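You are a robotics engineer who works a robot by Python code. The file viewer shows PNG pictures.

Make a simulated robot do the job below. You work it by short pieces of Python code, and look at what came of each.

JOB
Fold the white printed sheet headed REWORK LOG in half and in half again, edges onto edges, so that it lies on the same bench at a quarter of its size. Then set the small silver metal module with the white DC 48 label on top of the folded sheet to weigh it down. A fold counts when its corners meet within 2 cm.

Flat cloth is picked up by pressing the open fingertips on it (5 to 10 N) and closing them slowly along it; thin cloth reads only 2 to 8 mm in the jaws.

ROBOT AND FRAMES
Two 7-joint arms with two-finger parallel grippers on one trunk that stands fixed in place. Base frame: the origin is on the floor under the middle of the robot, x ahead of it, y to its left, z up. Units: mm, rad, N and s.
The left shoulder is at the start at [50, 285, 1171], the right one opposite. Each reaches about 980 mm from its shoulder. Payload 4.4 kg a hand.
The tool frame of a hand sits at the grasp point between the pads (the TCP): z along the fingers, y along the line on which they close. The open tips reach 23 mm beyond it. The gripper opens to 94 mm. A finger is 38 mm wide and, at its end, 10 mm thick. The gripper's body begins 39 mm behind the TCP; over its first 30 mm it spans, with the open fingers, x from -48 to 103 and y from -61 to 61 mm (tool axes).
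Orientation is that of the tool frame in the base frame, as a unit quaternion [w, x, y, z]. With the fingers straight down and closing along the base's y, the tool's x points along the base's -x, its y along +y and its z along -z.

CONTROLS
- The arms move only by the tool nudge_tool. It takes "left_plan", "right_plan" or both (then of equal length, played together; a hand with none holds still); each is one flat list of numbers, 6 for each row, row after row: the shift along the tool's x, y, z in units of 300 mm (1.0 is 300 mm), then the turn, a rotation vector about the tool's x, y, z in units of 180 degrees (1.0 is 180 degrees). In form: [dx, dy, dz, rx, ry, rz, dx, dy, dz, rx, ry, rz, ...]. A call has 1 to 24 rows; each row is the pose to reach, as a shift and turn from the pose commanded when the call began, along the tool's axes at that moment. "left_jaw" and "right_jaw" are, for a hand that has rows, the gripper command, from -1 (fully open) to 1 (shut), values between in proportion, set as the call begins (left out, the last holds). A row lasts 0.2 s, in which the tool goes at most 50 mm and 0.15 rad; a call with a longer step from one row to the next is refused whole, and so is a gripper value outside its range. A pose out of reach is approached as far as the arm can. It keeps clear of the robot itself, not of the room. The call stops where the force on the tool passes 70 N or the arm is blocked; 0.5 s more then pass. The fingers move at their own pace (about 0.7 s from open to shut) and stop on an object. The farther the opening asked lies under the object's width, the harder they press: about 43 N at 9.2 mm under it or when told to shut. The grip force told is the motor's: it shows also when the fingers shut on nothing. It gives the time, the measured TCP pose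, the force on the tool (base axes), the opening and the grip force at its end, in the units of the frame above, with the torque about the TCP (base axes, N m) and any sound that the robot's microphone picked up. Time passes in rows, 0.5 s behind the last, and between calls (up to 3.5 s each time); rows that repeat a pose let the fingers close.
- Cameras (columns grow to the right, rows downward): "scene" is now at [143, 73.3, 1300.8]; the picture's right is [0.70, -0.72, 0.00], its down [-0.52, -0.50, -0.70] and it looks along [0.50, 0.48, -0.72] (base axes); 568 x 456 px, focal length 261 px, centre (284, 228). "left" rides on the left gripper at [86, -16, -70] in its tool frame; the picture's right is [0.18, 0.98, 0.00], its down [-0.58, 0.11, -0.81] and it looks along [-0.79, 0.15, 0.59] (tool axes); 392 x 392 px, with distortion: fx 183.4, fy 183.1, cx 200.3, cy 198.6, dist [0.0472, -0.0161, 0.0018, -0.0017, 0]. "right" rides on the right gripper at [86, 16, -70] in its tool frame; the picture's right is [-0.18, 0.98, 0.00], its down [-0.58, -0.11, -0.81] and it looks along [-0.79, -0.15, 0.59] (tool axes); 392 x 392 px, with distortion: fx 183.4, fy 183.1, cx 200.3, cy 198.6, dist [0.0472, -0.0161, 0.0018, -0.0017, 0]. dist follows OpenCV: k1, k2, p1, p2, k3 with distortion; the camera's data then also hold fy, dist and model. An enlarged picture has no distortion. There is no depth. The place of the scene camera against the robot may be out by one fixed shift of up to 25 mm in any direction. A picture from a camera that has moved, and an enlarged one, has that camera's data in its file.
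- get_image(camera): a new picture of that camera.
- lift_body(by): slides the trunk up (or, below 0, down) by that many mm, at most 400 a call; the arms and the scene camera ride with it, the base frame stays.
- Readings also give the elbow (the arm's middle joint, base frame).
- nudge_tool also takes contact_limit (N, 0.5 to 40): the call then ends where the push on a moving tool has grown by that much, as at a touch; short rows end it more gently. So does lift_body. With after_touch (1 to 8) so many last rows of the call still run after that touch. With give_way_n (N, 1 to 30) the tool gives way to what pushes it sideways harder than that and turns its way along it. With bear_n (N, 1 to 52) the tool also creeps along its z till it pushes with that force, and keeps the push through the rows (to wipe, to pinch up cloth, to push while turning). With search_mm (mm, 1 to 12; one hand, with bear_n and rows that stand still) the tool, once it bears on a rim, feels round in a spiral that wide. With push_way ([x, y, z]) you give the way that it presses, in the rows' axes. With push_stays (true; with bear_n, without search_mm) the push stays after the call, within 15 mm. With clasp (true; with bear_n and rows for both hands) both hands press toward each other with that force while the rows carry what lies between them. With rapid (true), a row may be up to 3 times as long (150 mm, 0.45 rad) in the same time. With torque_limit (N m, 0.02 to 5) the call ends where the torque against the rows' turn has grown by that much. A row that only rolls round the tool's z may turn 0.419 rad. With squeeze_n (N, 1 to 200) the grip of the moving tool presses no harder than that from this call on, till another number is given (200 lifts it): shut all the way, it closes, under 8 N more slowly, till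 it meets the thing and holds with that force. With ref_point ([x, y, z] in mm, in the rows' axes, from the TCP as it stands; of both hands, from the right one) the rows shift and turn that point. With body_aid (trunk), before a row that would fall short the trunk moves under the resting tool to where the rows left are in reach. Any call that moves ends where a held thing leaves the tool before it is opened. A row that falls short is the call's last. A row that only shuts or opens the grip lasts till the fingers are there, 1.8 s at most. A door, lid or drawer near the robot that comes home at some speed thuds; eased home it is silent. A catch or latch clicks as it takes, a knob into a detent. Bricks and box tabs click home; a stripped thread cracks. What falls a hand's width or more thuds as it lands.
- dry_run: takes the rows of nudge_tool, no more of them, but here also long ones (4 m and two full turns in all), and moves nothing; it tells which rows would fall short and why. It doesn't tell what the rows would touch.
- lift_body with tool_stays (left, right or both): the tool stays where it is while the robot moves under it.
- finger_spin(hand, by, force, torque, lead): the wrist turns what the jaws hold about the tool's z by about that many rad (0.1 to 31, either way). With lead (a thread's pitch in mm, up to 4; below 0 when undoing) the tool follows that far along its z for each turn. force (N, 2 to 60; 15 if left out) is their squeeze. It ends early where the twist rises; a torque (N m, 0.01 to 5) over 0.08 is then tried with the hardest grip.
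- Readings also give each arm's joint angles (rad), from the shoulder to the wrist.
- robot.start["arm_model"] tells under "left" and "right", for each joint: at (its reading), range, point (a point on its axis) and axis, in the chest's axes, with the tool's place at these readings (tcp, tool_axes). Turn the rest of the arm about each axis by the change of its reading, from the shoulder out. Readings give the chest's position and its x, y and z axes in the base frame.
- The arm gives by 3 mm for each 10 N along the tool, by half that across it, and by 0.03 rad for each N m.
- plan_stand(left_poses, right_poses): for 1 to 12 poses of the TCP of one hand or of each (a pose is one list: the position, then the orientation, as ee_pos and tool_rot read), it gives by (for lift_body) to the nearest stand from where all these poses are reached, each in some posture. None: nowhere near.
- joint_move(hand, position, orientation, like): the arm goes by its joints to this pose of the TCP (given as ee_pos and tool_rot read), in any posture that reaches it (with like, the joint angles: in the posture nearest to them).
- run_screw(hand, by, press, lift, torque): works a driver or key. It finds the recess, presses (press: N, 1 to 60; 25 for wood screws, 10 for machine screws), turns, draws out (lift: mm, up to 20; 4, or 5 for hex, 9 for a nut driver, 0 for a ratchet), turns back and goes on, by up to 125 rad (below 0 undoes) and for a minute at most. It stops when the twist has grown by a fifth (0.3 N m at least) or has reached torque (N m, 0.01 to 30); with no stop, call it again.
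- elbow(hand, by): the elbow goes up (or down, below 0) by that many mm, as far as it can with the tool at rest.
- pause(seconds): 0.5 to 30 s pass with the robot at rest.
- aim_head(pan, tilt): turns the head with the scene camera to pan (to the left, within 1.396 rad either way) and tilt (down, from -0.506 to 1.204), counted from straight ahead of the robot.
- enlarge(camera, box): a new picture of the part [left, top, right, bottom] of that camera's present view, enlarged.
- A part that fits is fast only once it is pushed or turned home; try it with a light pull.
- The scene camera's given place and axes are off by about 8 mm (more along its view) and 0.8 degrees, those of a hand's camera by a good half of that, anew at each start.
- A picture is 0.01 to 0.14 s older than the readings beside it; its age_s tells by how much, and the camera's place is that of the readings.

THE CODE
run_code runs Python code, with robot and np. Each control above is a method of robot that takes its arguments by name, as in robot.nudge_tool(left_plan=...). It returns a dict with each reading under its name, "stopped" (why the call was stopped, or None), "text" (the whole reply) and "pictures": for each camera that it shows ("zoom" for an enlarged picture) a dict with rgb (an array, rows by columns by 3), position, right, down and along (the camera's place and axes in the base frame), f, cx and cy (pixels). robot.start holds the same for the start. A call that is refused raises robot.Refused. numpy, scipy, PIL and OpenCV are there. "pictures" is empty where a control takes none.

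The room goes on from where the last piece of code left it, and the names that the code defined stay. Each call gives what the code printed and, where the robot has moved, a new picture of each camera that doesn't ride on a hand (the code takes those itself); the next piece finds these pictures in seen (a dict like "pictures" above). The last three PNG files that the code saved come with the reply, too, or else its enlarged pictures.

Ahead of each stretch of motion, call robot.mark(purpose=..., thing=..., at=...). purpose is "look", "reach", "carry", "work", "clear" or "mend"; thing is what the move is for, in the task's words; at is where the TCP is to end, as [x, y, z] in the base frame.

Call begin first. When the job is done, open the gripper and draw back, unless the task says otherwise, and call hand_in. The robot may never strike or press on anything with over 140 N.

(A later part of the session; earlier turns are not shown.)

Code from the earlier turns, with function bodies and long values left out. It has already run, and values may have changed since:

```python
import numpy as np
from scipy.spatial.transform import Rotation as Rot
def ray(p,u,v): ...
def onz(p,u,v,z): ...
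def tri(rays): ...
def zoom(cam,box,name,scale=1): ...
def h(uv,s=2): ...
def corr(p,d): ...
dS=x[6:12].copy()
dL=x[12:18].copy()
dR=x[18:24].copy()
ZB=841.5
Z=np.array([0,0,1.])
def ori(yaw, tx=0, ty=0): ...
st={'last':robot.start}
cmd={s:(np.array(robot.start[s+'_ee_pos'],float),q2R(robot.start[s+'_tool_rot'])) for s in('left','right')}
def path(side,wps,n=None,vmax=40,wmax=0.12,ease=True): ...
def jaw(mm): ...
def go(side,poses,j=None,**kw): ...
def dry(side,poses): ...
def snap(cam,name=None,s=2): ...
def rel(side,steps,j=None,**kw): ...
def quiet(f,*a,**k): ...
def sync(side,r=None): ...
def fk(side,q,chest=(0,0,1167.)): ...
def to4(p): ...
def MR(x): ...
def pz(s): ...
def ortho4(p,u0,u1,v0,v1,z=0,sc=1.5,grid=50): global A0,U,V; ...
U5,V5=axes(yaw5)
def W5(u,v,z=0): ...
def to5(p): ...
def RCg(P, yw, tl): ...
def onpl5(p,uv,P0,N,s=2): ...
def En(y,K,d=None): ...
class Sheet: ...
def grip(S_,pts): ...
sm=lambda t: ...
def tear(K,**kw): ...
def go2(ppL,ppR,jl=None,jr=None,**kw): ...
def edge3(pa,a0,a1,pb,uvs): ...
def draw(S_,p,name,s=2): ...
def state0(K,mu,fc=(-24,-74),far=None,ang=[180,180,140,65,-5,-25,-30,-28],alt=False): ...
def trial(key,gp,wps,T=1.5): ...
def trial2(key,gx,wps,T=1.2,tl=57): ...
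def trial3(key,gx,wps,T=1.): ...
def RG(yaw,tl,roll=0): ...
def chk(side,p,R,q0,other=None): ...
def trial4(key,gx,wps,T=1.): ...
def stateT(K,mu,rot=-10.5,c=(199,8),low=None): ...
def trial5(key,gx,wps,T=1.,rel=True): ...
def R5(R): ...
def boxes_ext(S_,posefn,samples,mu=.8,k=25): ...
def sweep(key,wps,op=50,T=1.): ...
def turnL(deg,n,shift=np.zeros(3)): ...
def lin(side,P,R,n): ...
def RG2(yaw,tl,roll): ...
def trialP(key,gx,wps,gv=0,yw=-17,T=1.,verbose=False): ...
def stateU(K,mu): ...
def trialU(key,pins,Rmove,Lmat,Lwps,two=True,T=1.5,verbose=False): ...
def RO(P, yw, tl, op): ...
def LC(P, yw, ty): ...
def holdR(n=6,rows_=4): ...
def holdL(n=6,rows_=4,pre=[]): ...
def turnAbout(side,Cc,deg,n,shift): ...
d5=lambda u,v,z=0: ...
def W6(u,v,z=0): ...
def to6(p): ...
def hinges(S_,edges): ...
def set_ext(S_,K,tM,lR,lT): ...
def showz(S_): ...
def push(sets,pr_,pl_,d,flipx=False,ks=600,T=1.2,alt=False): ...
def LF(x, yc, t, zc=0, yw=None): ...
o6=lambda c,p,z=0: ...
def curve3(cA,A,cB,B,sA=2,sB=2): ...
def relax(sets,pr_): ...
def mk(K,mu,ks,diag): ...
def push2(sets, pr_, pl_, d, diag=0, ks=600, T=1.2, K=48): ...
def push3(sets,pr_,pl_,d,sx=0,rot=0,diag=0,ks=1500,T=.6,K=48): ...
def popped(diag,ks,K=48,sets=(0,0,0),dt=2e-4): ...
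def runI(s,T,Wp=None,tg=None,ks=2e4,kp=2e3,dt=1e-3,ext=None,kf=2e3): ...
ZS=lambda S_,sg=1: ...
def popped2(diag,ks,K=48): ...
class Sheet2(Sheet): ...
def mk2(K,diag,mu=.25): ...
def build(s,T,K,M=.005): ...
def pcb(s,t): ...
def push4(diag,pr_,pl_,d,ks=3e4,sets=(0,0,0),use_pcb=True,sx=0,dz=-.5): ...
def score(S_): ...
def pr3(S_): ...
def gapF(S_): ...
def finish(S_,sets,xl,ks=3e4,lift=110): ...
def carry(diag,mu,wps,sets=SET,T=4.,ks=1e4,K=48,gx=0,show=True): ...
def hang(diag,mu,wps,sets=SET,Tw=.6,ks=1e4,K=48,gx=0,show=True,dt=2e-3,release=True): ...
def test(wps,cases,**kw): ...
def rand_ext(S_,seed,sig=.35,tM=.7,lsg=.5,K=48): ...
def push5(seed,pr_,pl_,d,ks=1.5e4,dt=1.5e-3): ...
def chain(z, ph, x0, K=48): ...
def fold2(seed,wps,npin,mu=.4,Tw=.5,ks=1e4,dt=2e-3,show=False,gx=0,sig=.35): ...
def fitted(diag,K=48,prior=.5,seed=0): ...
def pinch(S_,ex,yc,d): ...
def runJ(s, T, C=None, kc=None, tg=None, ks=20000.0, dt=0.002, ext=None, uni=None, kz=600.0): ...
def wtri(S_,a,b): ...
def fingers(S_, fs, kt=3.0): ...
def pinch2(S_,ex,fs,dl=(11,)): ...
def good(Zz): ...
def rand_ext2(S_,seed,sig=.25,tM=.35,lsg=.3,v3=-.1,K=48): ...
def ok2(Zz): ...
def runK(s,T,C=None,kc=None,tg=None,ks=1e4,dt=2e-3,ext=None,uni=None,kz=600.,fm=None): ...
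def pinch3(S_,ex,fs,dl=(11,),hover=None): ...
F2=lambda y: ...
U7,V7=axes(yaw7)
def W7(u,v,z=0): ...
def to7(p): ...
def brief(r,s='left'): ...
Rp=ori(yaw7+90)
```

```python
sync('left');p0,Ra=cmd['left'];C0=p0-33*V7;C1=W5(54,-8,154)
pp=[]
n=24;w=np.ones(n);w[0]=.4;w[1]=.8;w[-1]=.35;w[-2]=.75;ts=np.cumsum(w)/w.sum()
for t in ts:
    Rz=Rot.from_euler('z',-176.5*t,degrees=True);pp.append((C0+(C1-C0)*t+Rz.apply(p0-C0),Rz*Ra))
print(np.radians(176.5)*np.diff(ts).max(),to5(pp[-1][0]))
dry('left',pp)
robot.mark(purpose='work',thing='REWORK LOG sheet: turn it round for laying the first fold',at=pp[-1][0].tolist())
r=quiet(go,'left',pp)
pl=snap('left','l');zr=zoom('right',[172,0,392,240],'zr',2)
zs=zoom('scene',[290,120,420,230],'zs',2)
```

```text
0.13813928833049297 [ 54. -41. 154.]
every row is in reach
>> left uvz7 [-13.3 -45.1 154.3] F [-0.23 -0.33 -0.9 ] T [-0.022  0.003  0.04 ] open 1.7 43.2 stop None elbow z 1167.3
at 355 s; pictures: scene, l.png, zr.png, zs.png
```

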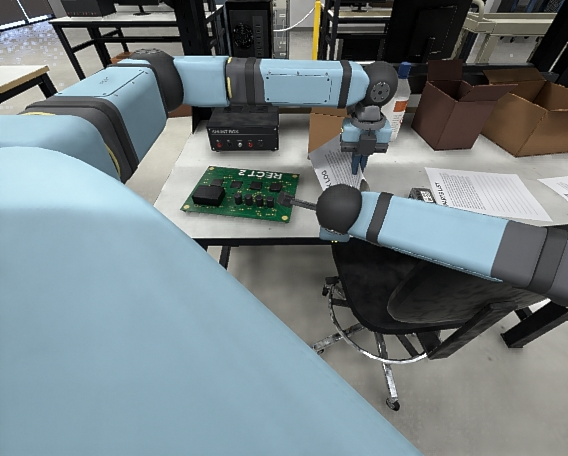

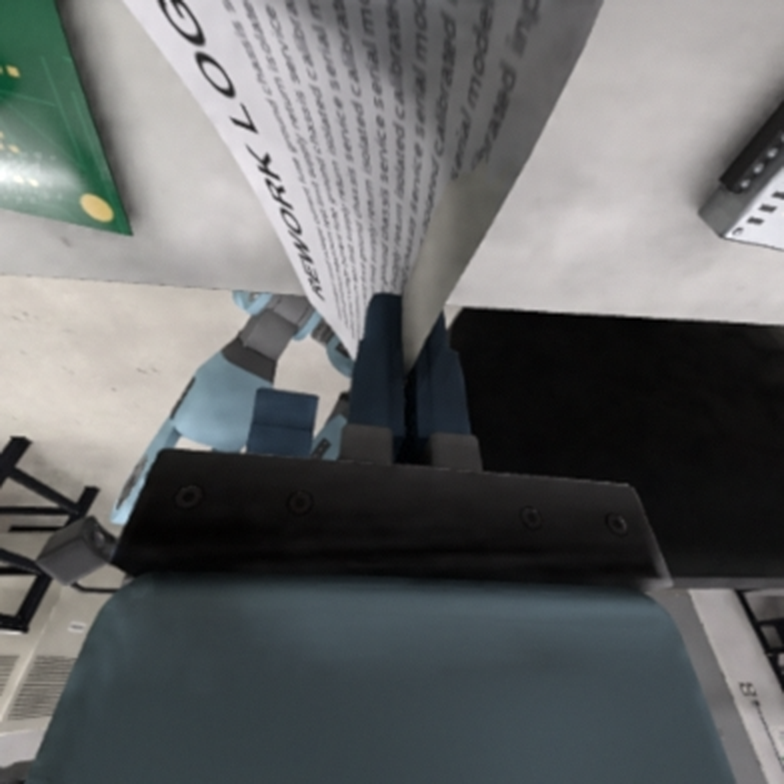

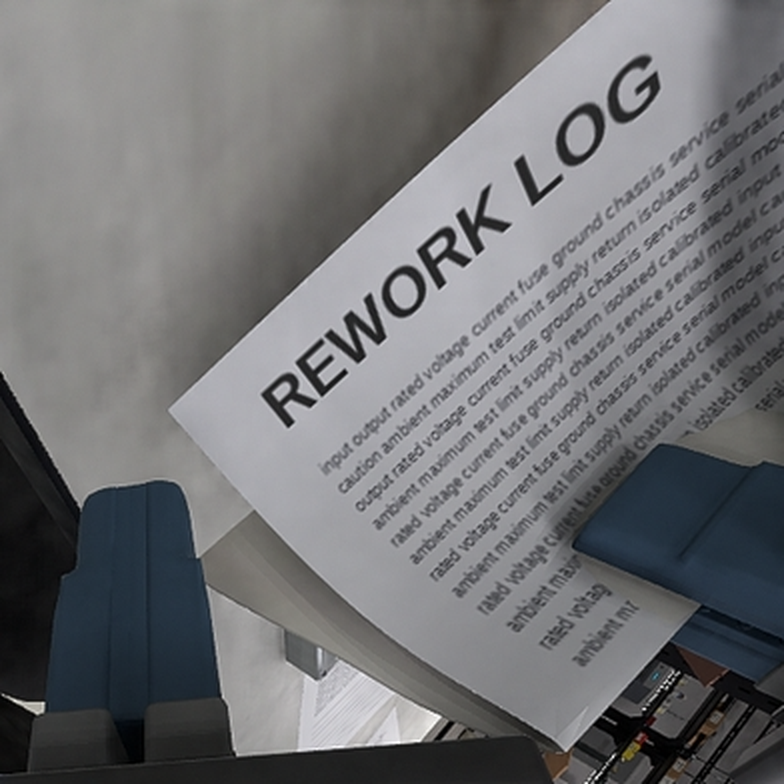

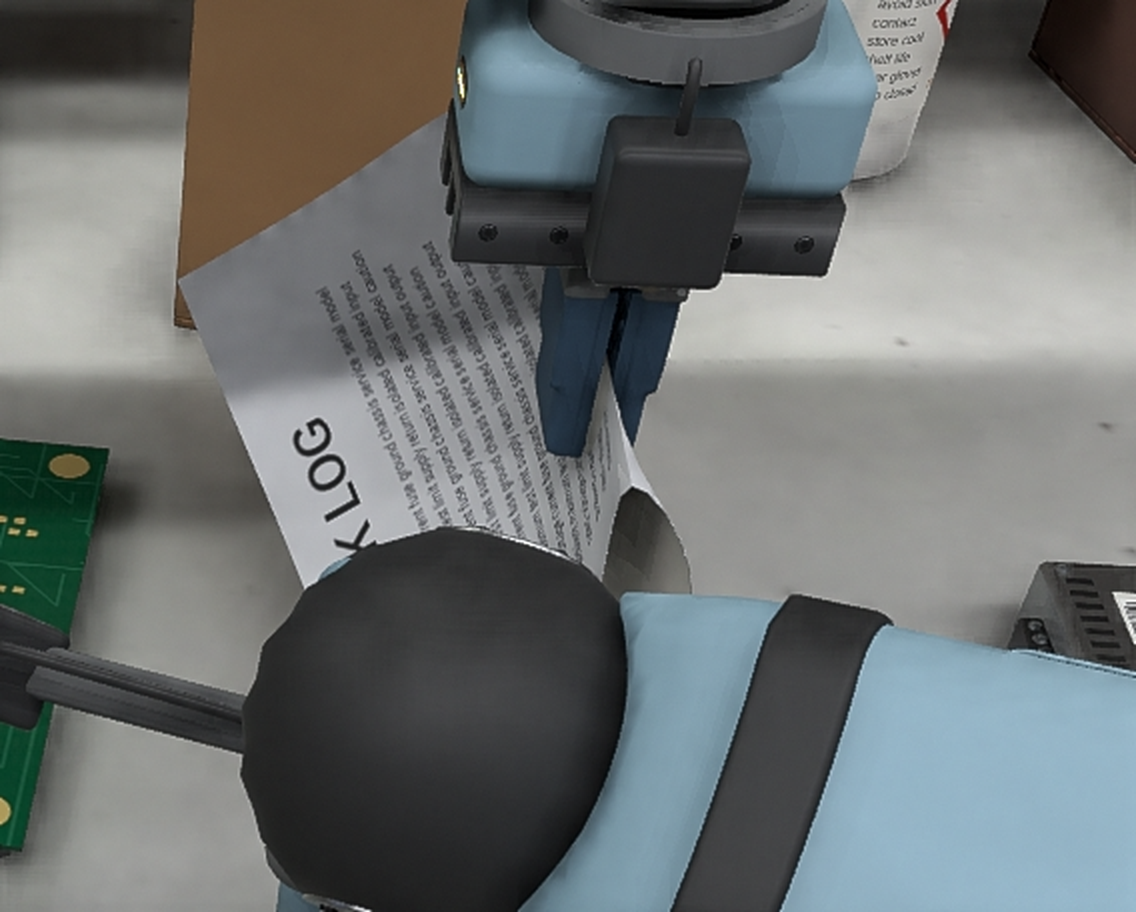

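```python
pl=snap('left','l');zr=zoom('right',[172,0,392,240],'zr',2)
zs=zoom('scene',[290,120,420,230],'zs',2)
```

```text
at 355 s; pictures: l.png, zr.png, zs.png
```

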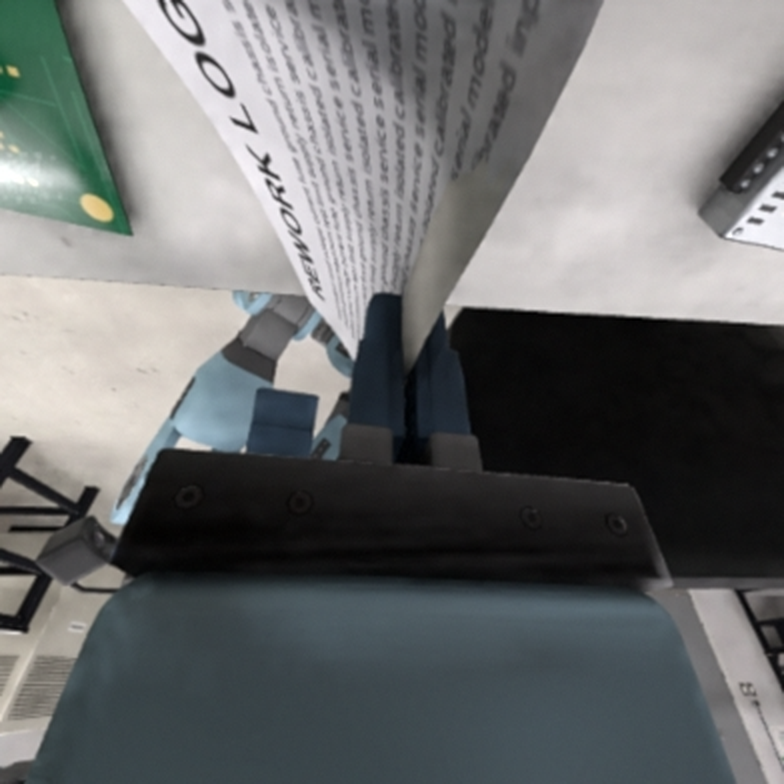

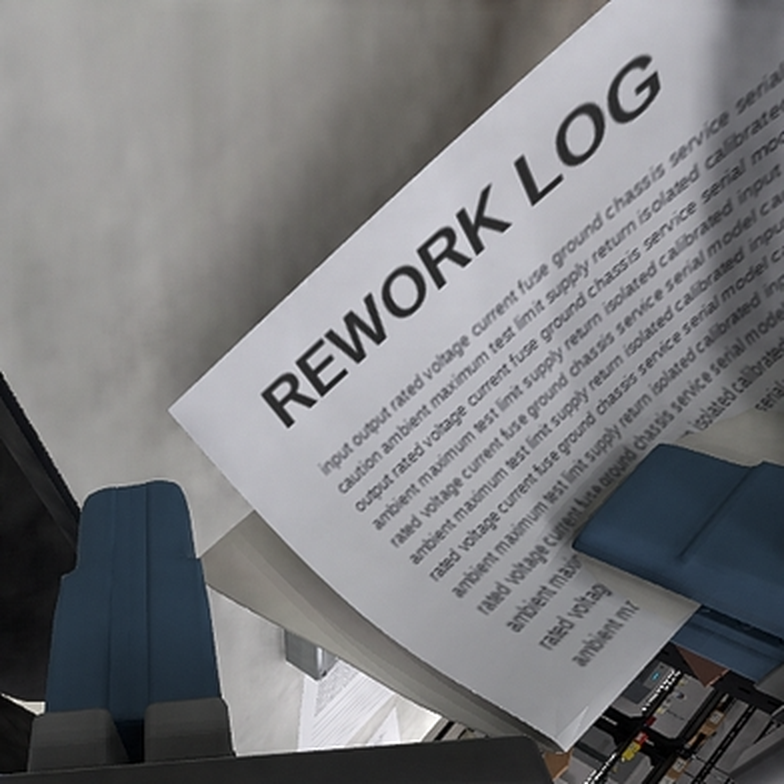

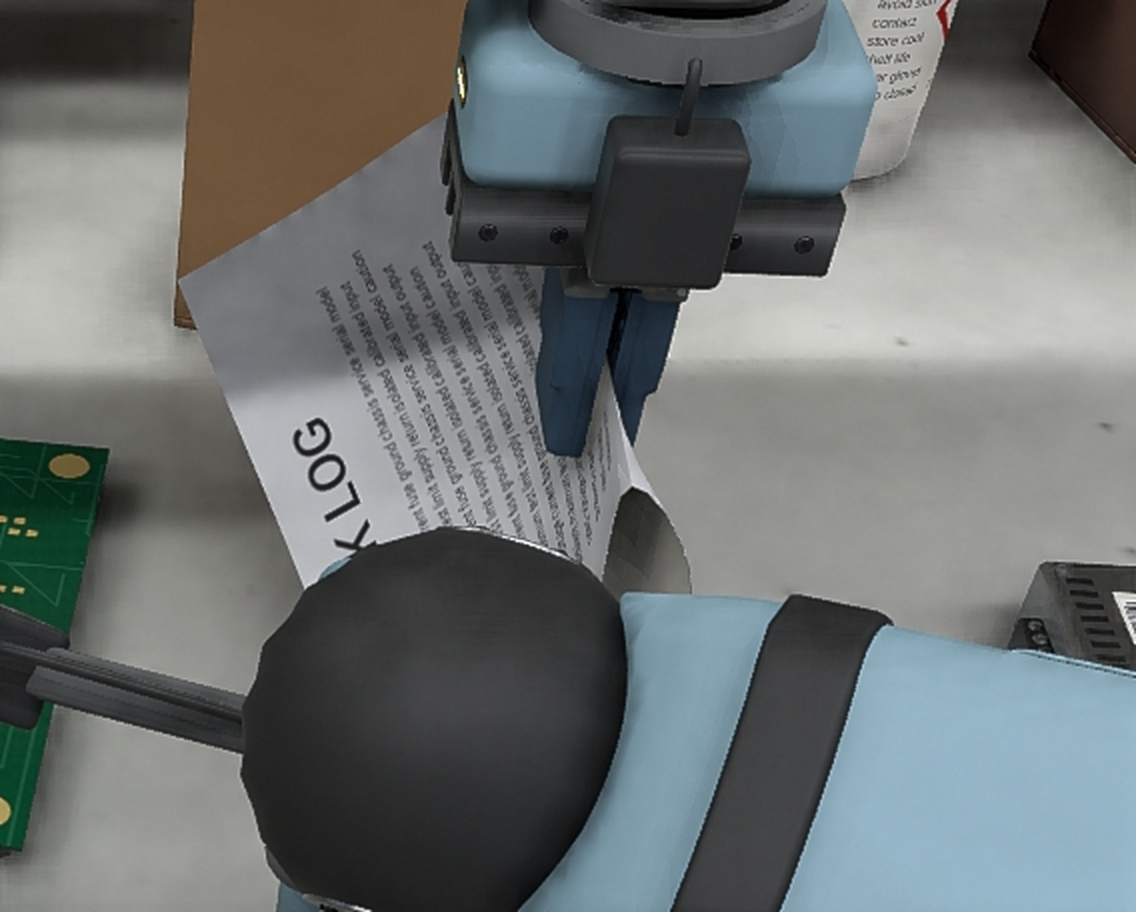

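```python
r=pz(1.0)
pl=snap('left','l');zr=zoom('right',[152,0,392,240],'zr',2)
zs=zoom('scene',[290,120,420,230],'zs',2)
```

```text
>> left uvz7 [-13.5 -44.9 154.1] F [-0.27  0.23 -0.03] T [0.006 0.008 0.07 ] open 1.7 42.9 stop None elbow z 1167.3
at 356 s; pictures: scene, l.png, zr.png, zs.png
```

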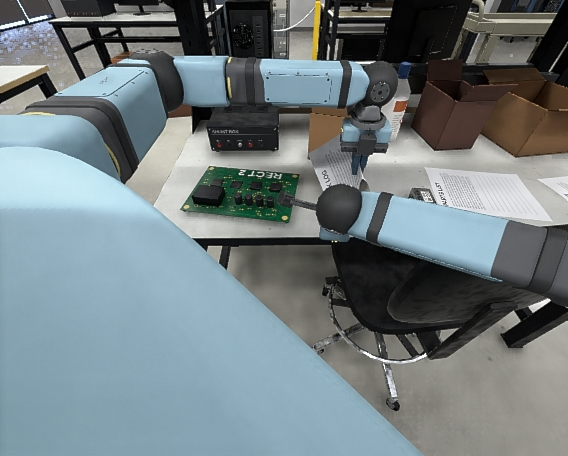

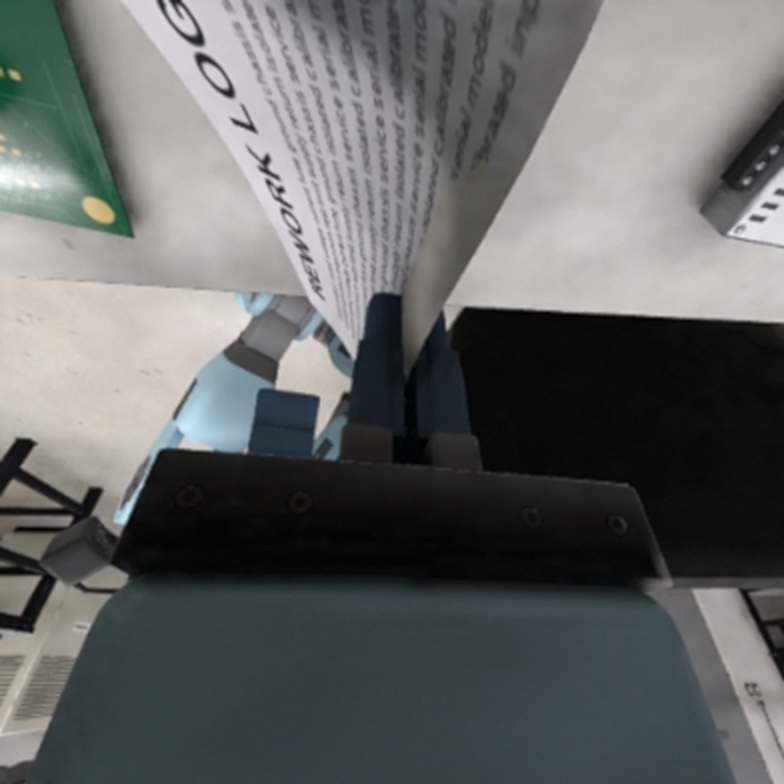

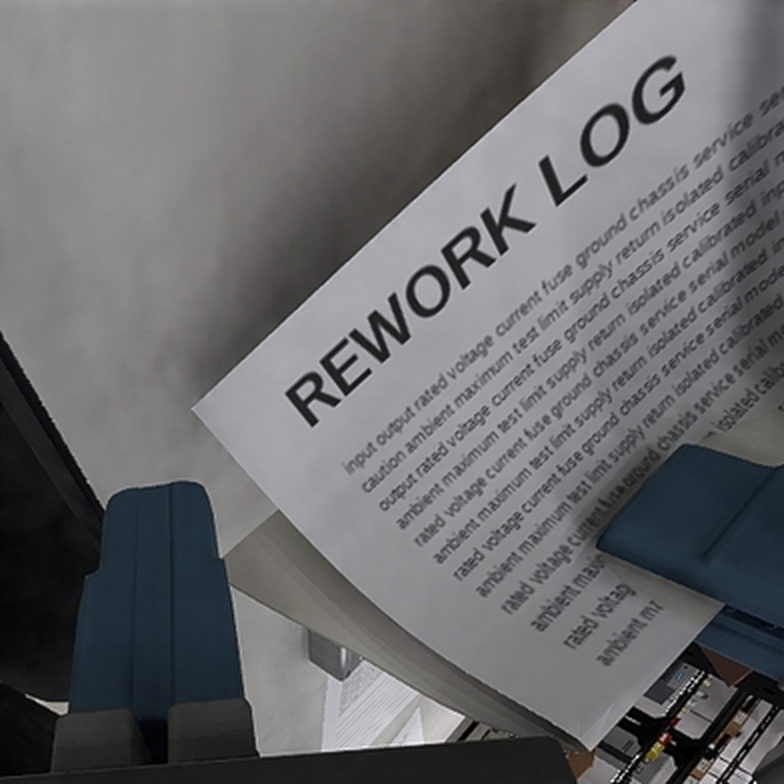

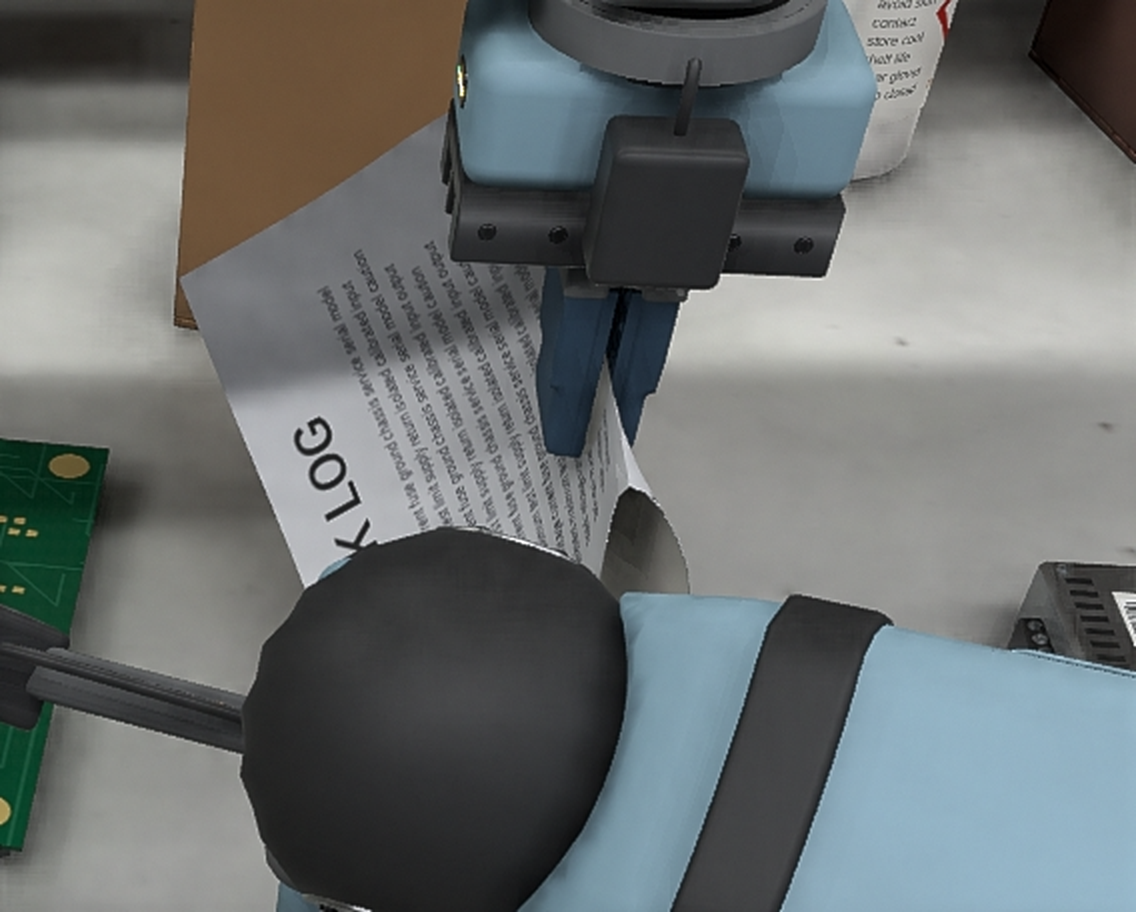

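```python
pr=snap('right','r')
cl=corr(pl,dL);cr=corr(zr,dR);cs=corr(zs,dS)
for n,rs in [('G',[(cs,(309,432)),(cr,(660,85)),(cl,(180,18))]),('front text corner',[(cr,(192,408)),(cl,(338,335))]),('front crease end',[(cr,(588,749)),(cs,(633,488))]),('R',[(cr,(308,400)),(cl,(313,287))]),('K',[(cr,(512,218)),(cl,(268,170)),(cs,(358,550))])]:
    X,e=tri([ray(c,*h(uv)) for c,uv in rs]);print(n,to5(X).round(1),e)
print([to5(onz(cs,*h((182,277)),ZB+z)).round().tolist() for z in(40,70,100,130)])
zs3=zoom('scene',[280,90,440,220],'zs',2)
```

```text
G [-12.3  17.   84.6] [2.8, 3.0, 0.7]
front text corner [  20.6 -119.7   44.1] [11.7, 11.7]
front crease end [  58.5 -112.7  158.8] [2.4, 2.4]
R [ 17.8 -86.7  55.6] [2.8, 2.8]
K [  2.8 -22.4  71.4] [0.8, 0.6, 0.9]
[[-55.0, 193.0, 40.0], [-55.0, 140.0, 70.0], [-56.0, 87.0, 100.0], [-56.0, 34.0, 130.0]]
at 356 s; pictures: r.png, zs.png
```

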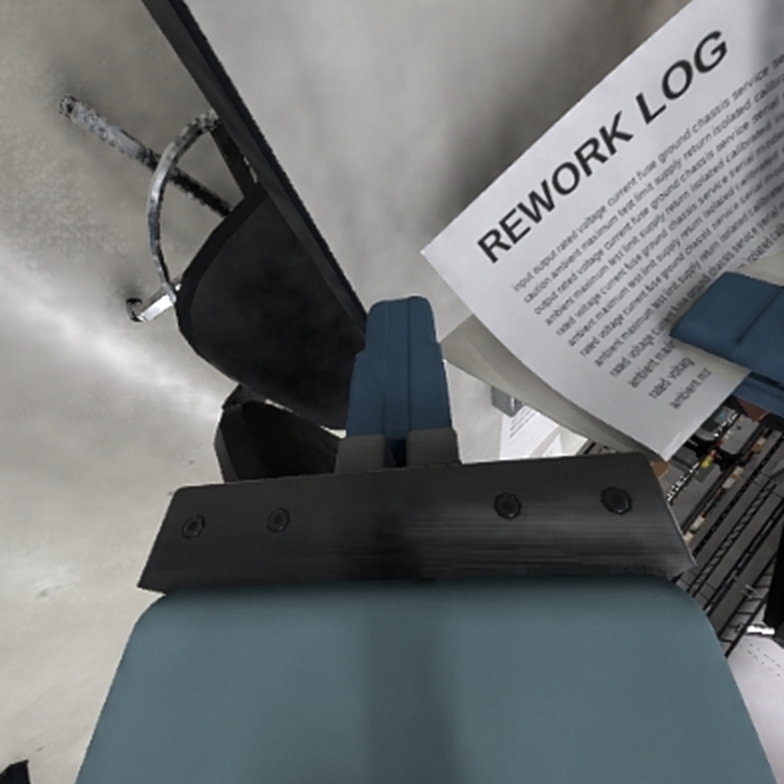

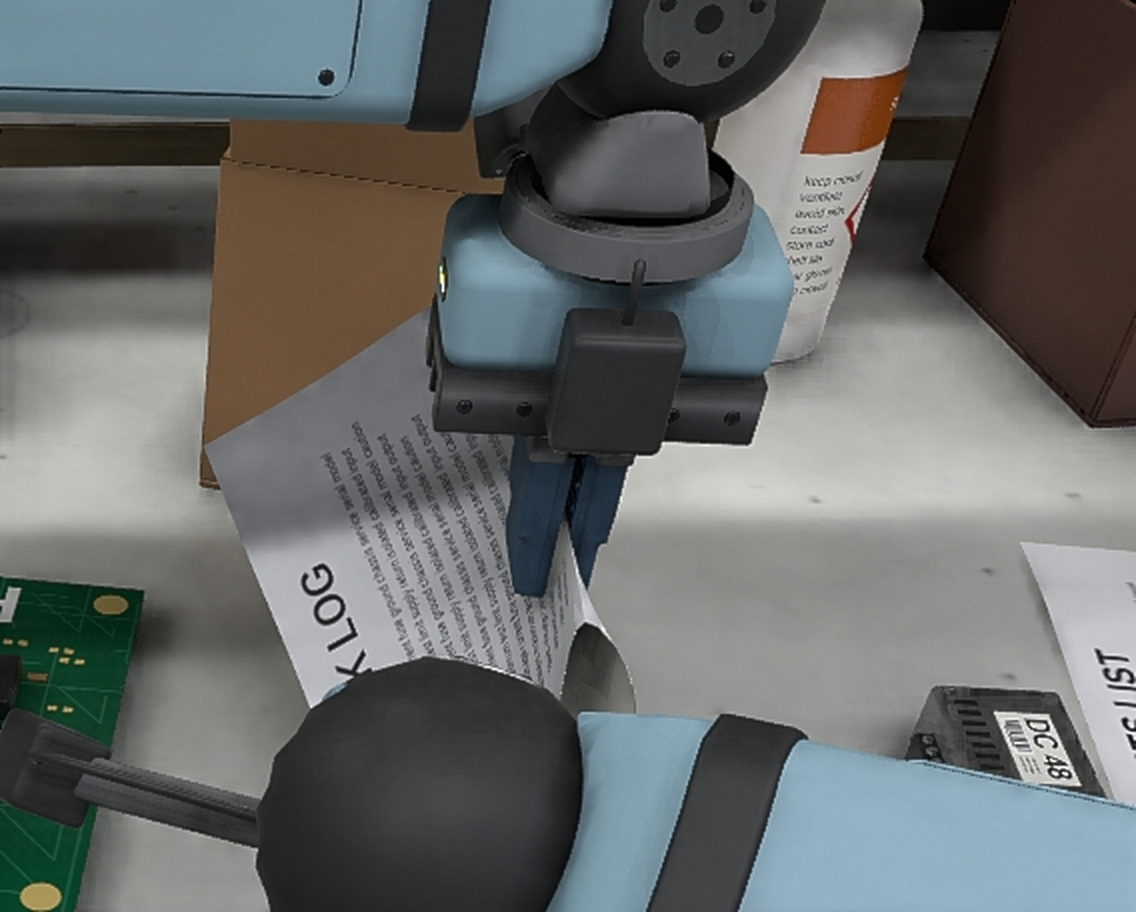

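```python
zl=zoom('left',[130,0,330,200],'zl',2)
zs3=zoom('scene',[335,160,385,200],'zs',2)
zr2=zoom('right',[212,130,352,270],'zr',2)
print('cam',to5(cl['position']).round(1))
for uv in[(600,0),(540,120),(470,260),(447,305)]:
    print(uv,[to5(onz(cl,*h(uv),ZB+z)).round().tolist() for z in(170,161,150,130)])
for uv in[(122,0),(215,115),(300,280)]: print('edge',uv,[to5(onz(cl,*h(uv),ZB+z)).round().tolist() for z in(90,75,60,45)])
```

```text
cam [ 39.3  46.7 223.3]
(600, 0) [[60.0, 44.0, 170.0], [63.0, 44.0, 161.0], [68.0, 43.0, 150.0], [75.0, 42.0, 130.0]]
(540, 120) [[59.0, 34.0, 170.0], [62.0, 32.0, 161.0], [66.0, 29.0, 150.0], [73.0, 24.0, 130.0]]
(470, 260) [[57.0, 15.0, 170.0], [60.0, 9.0, 161.0], [63.0, 3.0, 150.0], [70.0, -9.0, 130.0]]
(447, 305) [[56.0, 5.0, 170.0], [58.0, -2.0, 161.0], [62.0, -10.0, 150.0], [68.0, -26.0, 130.0]]
edge (122, 0) [[-24.0, 19.0, 90.0], [-31.0, 15.0, 75.0], [-38.0, 12.0, 60.0], [-45.0, 9.0, 45.0]]
edge (215, 115) [[-7.0, -2.0, 90.0], [-12.0, -7.0, 75.0], [-17.0, -13.0, 60.0], [-22.0, -18.0, 45.0]]
edge (300, 280) [[15.0, -55.0, 90.0], [12.0, -67.0, 75.0], [10.0, -78.0, 60.0], [7.0, -89.0, 45.0]]
at 356 s; pictures: zl.png, zs.png, zr.png
```

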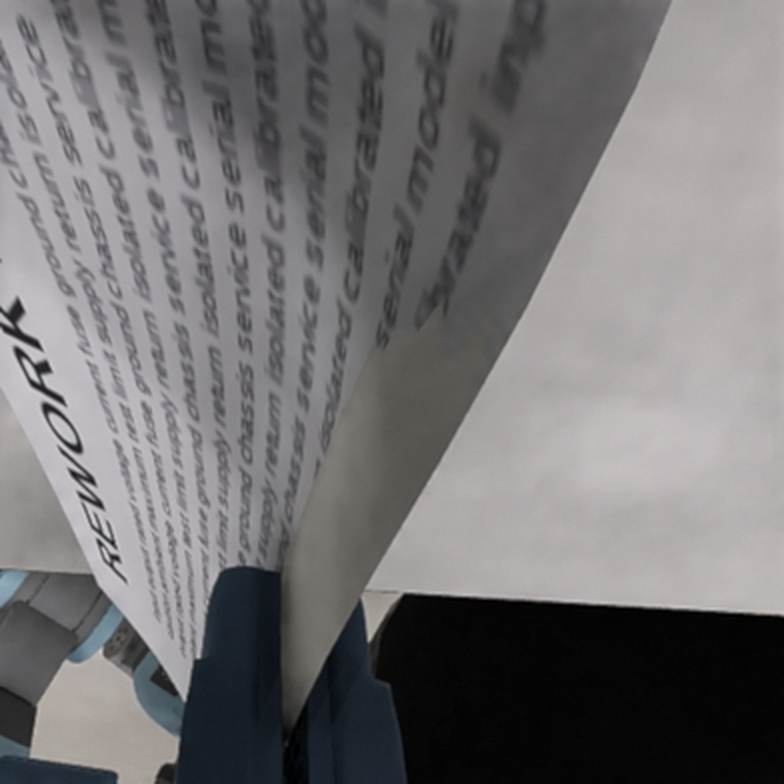

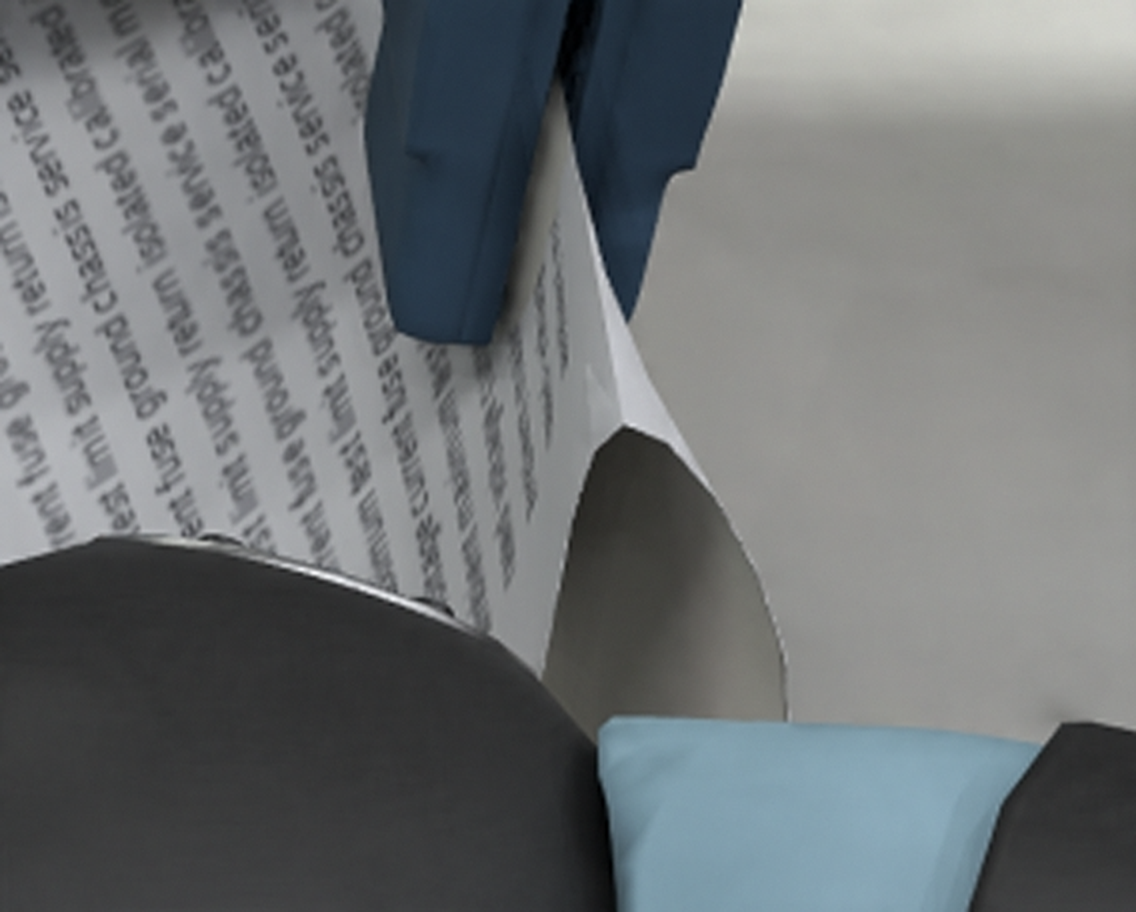

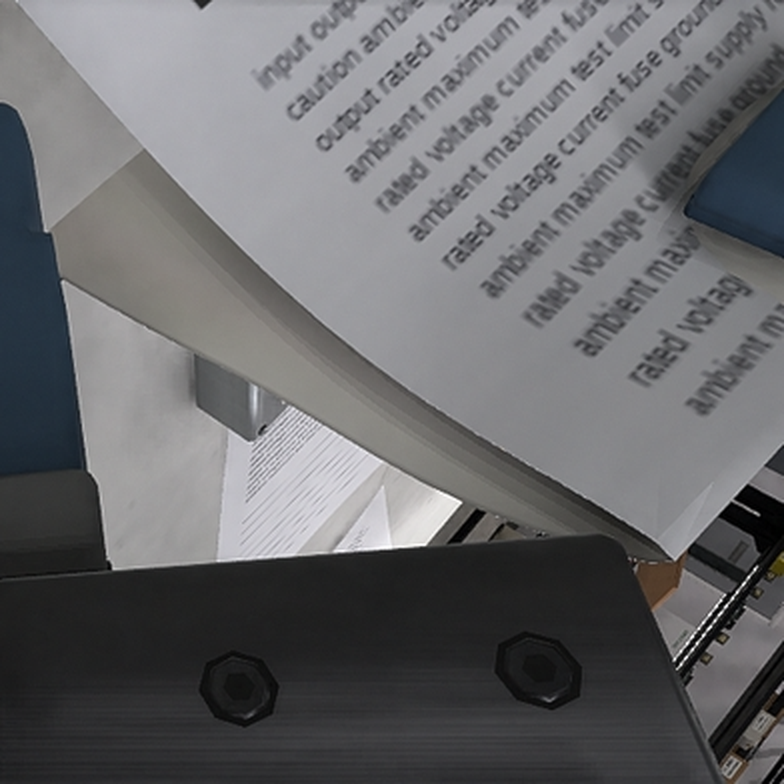

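```python
sync('left');r=st['last'];ch=np.array(r['chest position']);qL=np.array(r['left_joint angles']);qR=np.array(r['right_joint angles'])
q=qL
for p,t in[(W5(70,-41,152),30),(W5(72,-41,148),60),(W5(60,-41,140),72),(W5(40,-41,100),66),(W5(15,-41,70),52)]: q=chk('left',p,ori(-141,-t),q,qR)
pp=path('left',[(W5(70,-41,153),ori(-141,-30)),(W5(72,-41,148),ori(-141,-60))],wmax=.11)
dry('left',pp)
robot.mark(purpose='work',thing='REWORK LOG sheet: lay the first fold flat',at=W5(-2,-41,45).tolist())
r=quiet(go,'left',pp)
pl=snap('left','l');pr=snap('right','r')
zs=zoom('scene',[290,120,420,230],'zs',2)
```

```text
[ 70. -41. 152.] err 0.0 chair 258.0 arms 229.0 q [ 1.35  1.04 -1.43  1.82  1.52 -1.04 -1.7 ] wrist [-11. -41. 292.]
[ 72. -41. 148.] err 0.0 chair 256.0 arms 198.0 q [ 1.12  1.15 -1.31  1.87  1.71 -0.47 -1.98] wrist [-68. -41. 229.]
[ 60. -41. 140.] err 0.0 chair 259.0 arms 186.0 q [ 0.83  1.15 -1.05  1.87  2.02 -0.33 -2.39] wrist [-94. -41. 190.]
[ 40. -41. 100.] err 0.0 chair 261.0 arms 183.0 q [ 0.82  1.18 -1.11  1.86  1.96 -0.36 -2.35] wrist [-108.  -41.  166.]
[ 15. -41.  70.] err 0.0 chair 268.0 arms 187.0 q [ 0.9   1.21 -1.2   1.87  1.67 -0.53 -2.07] wrist [-113.  -41.  170.]
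every row is in reach
>> left uvz7 [  5.8 -43.6 147.1] F [ 0.89  0.22 -1.  ] T [-0.002  0.014 -0.02 ] open 1.7 42.7 stop None elbow z 1107.6
at 360 s; pictures: scene, l.png, r.png, zs.png
```

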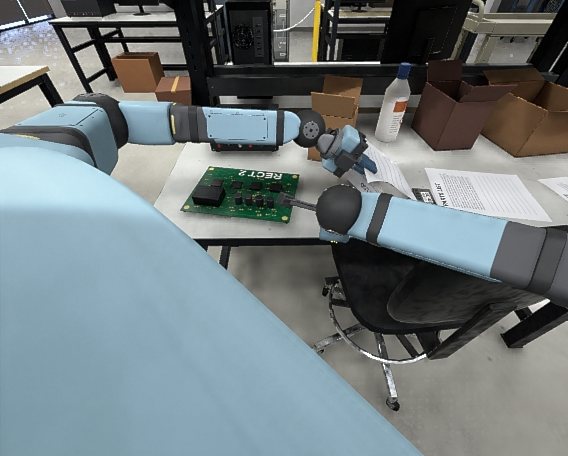

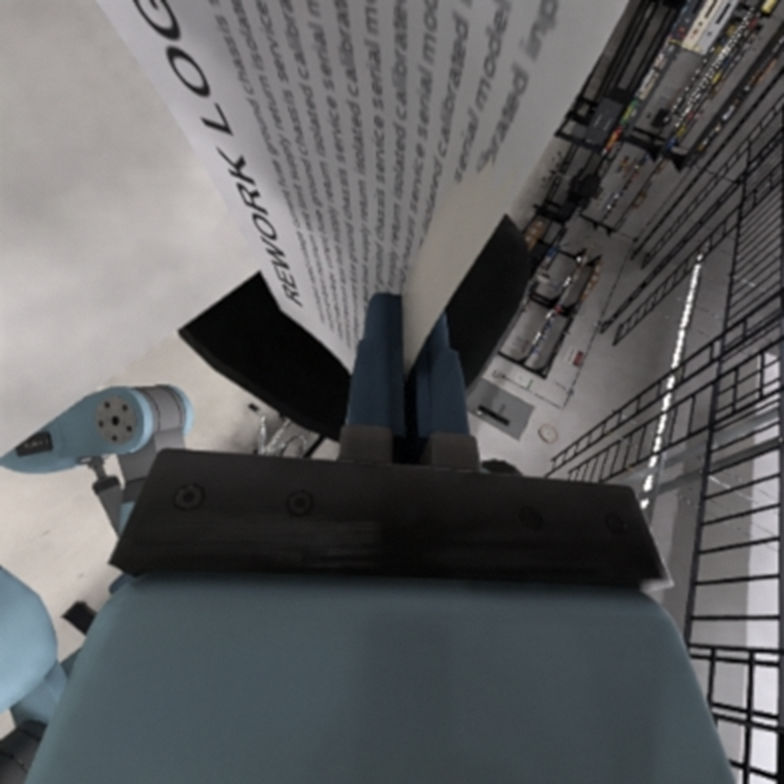

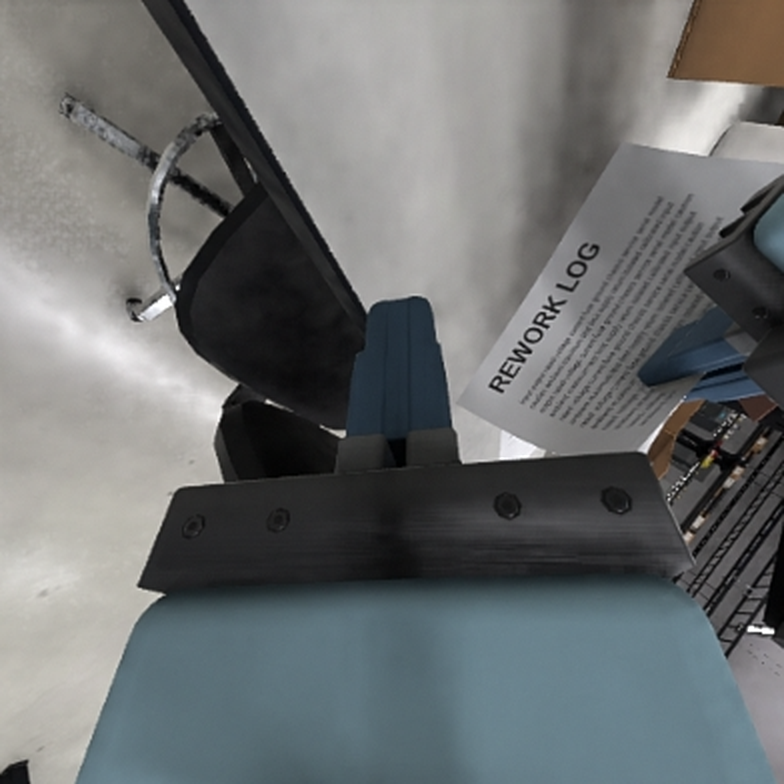

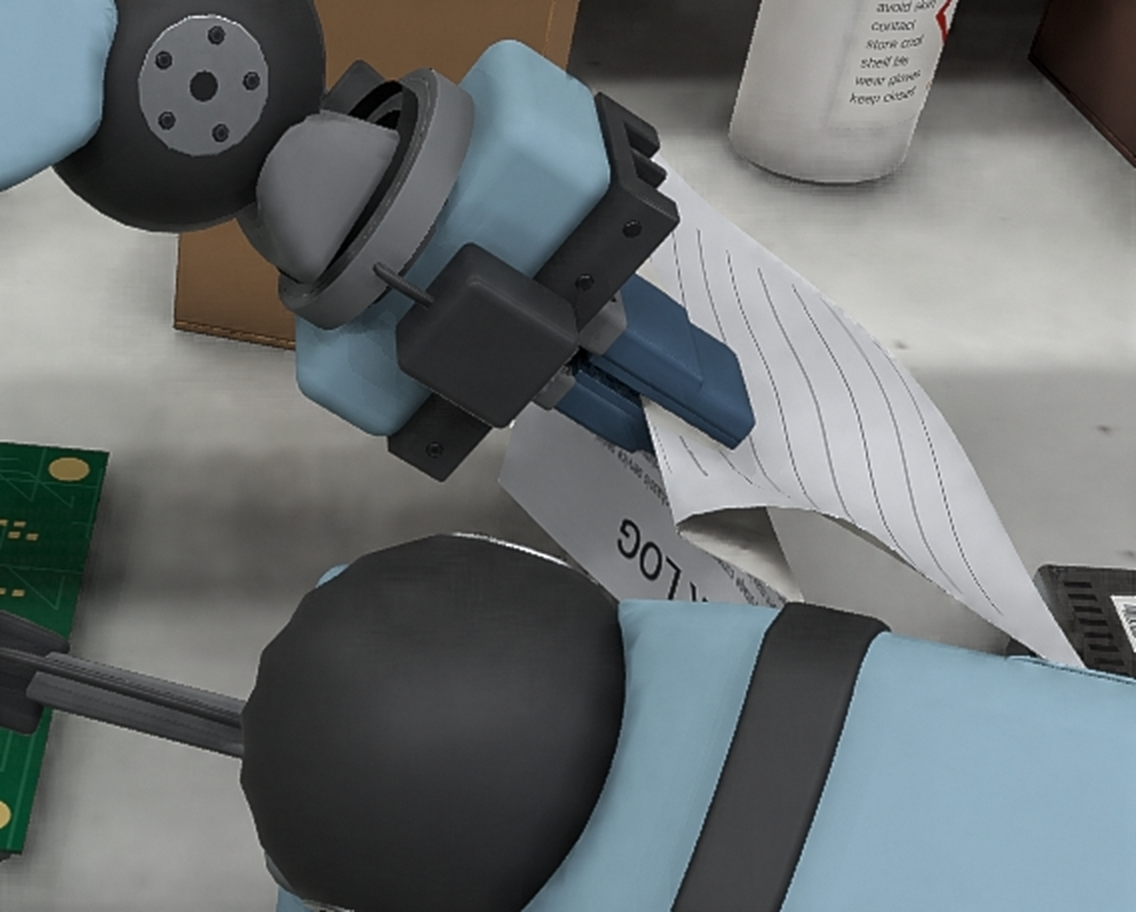

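```python
cl=corr(pl,dL);cr=corr(pr,dR);cs=corr(zs,dS)
for n,rs in [('back text corner',[(cs,(498,482)),(cr,(625,143))]),('G',[(cs,(630,540)),(cr,(588,252)),(cl,(155,15))]),('front text corner',[(cr,(457,405)),(cl,(280,310))]),('R',[(cr,(498,385)),(cl,(292,297))])]:
    X,e=tri([ray(c,*h(uv)) for c,uv in rs]);print(n,to5(X).round(1),e)
print('TCP',to5(st['last']['left_ee_pos']))
```

```text
back text corner [61.8 82.9 28.1] [1.5, 1.5]
G [93.7 15.9 52.1] [3.0, 2.2, 1.8]
front text corner [ 135.8 -115.3   42.1] [1.6, 1.6]
R [126.9 -89.8  58.7] [0.4, 0.4]
TCP [ 72.09075877 -40.86289383 147.1       ]
at 360 s; pictures: none, as the robot has not moved
```

```python
sync('left');r=st['last'];ch=np.array(r['chest position']);qL=np.array(r['left_joint angles']);qR=np.array(r['right_joint angles'])
RT=lambda t,ro=0:Rot.from_rotvec(np.radians(ro)*U5)*ori(-141,-t)
wp=[(W5(82,-41,146),RT(78,10)),(W5(62,-41,122),RT(78,10)),(W5(42,-41,98),RT(74,9))]
pp=path('left',wp,vmax=13,wmax=.09);print(len(pp))
q=qL
for p,R in pp[1::2]:
    q=chk('left',p,R,q,qR)
print('elbow',to5(fk('left',q,ch)[0][3]).round())
dry('left',pp)
```

```text
12
[ 78. -41. 147.] err 0.0 chair 254.0 arms 190.0 q [ 1.06  1.14 -1.27  1.86  1.76 -0.38 -2.09] wrist [-68. -43. 216.]
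[ 82. -41. 147.] err 0.0 chair 253.0 arms 177.0 q [ 0.91  1.12 -1.13  1.86  1.89 -0.28 -2.36] wrist [-73. -46. 195.]
[ 81. -41. 144.] err 0.0 chair 253.0 arms 169.0 q [ 0.72  1.08 -0.93  1.85  2.03 -0.27 -2.62] wrist [-78. -47. 177.]
[ 64. -41. 125.] err 0.0 chair 255.0 arms 169.0 q [ 0.61  1.08 -0.84  1.85  2.1  -0.29 -2.74] wrist [-94. -47. 158.]
[ 50. -41. 107.] err 0.0 chair 258.0 arms 172.0 q [ 0.59  1.11 -0.85  1.85  2.1  -0.29 -2.73] wrist [-107.  -48.  147.]
[ 42. -41.  98.] err 0.0 chair 260.0 arms 174.0 q [ 0.58  1.13 -0.87  1.85  2.09 -0.29 -2.72] wrist [-114.  -48.  142.]
elbow [-489. -178.  194.]
every row is in reach
at 360 s; pictures: scene
```

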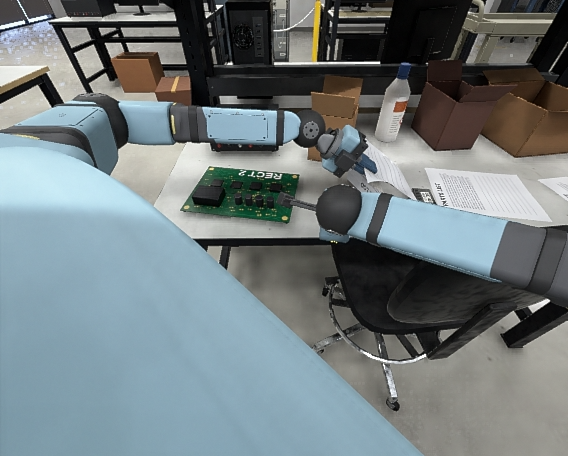

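```python
robot.mark(purpose='work',thing='REWORK LOG sheet: lay the first fold flat',at=W5(-2,-41,45).tolist())
r=quiet(go,'left',pp)
pl=snap('left','l');pr=snap('right','r')
zs=zoom('scene',[290,130,420,240],'zs',2)
```

```text
>> left uvz7 [-25.7 -44.8  97.6] F [-0.49 -0.51  0.3 ] T [-0.036  0.001  0.   ] open 1.7 43.1 stop None elbow z 1037.8
at 363 s; pictures: scene, l.png, r.png, zs.png
```

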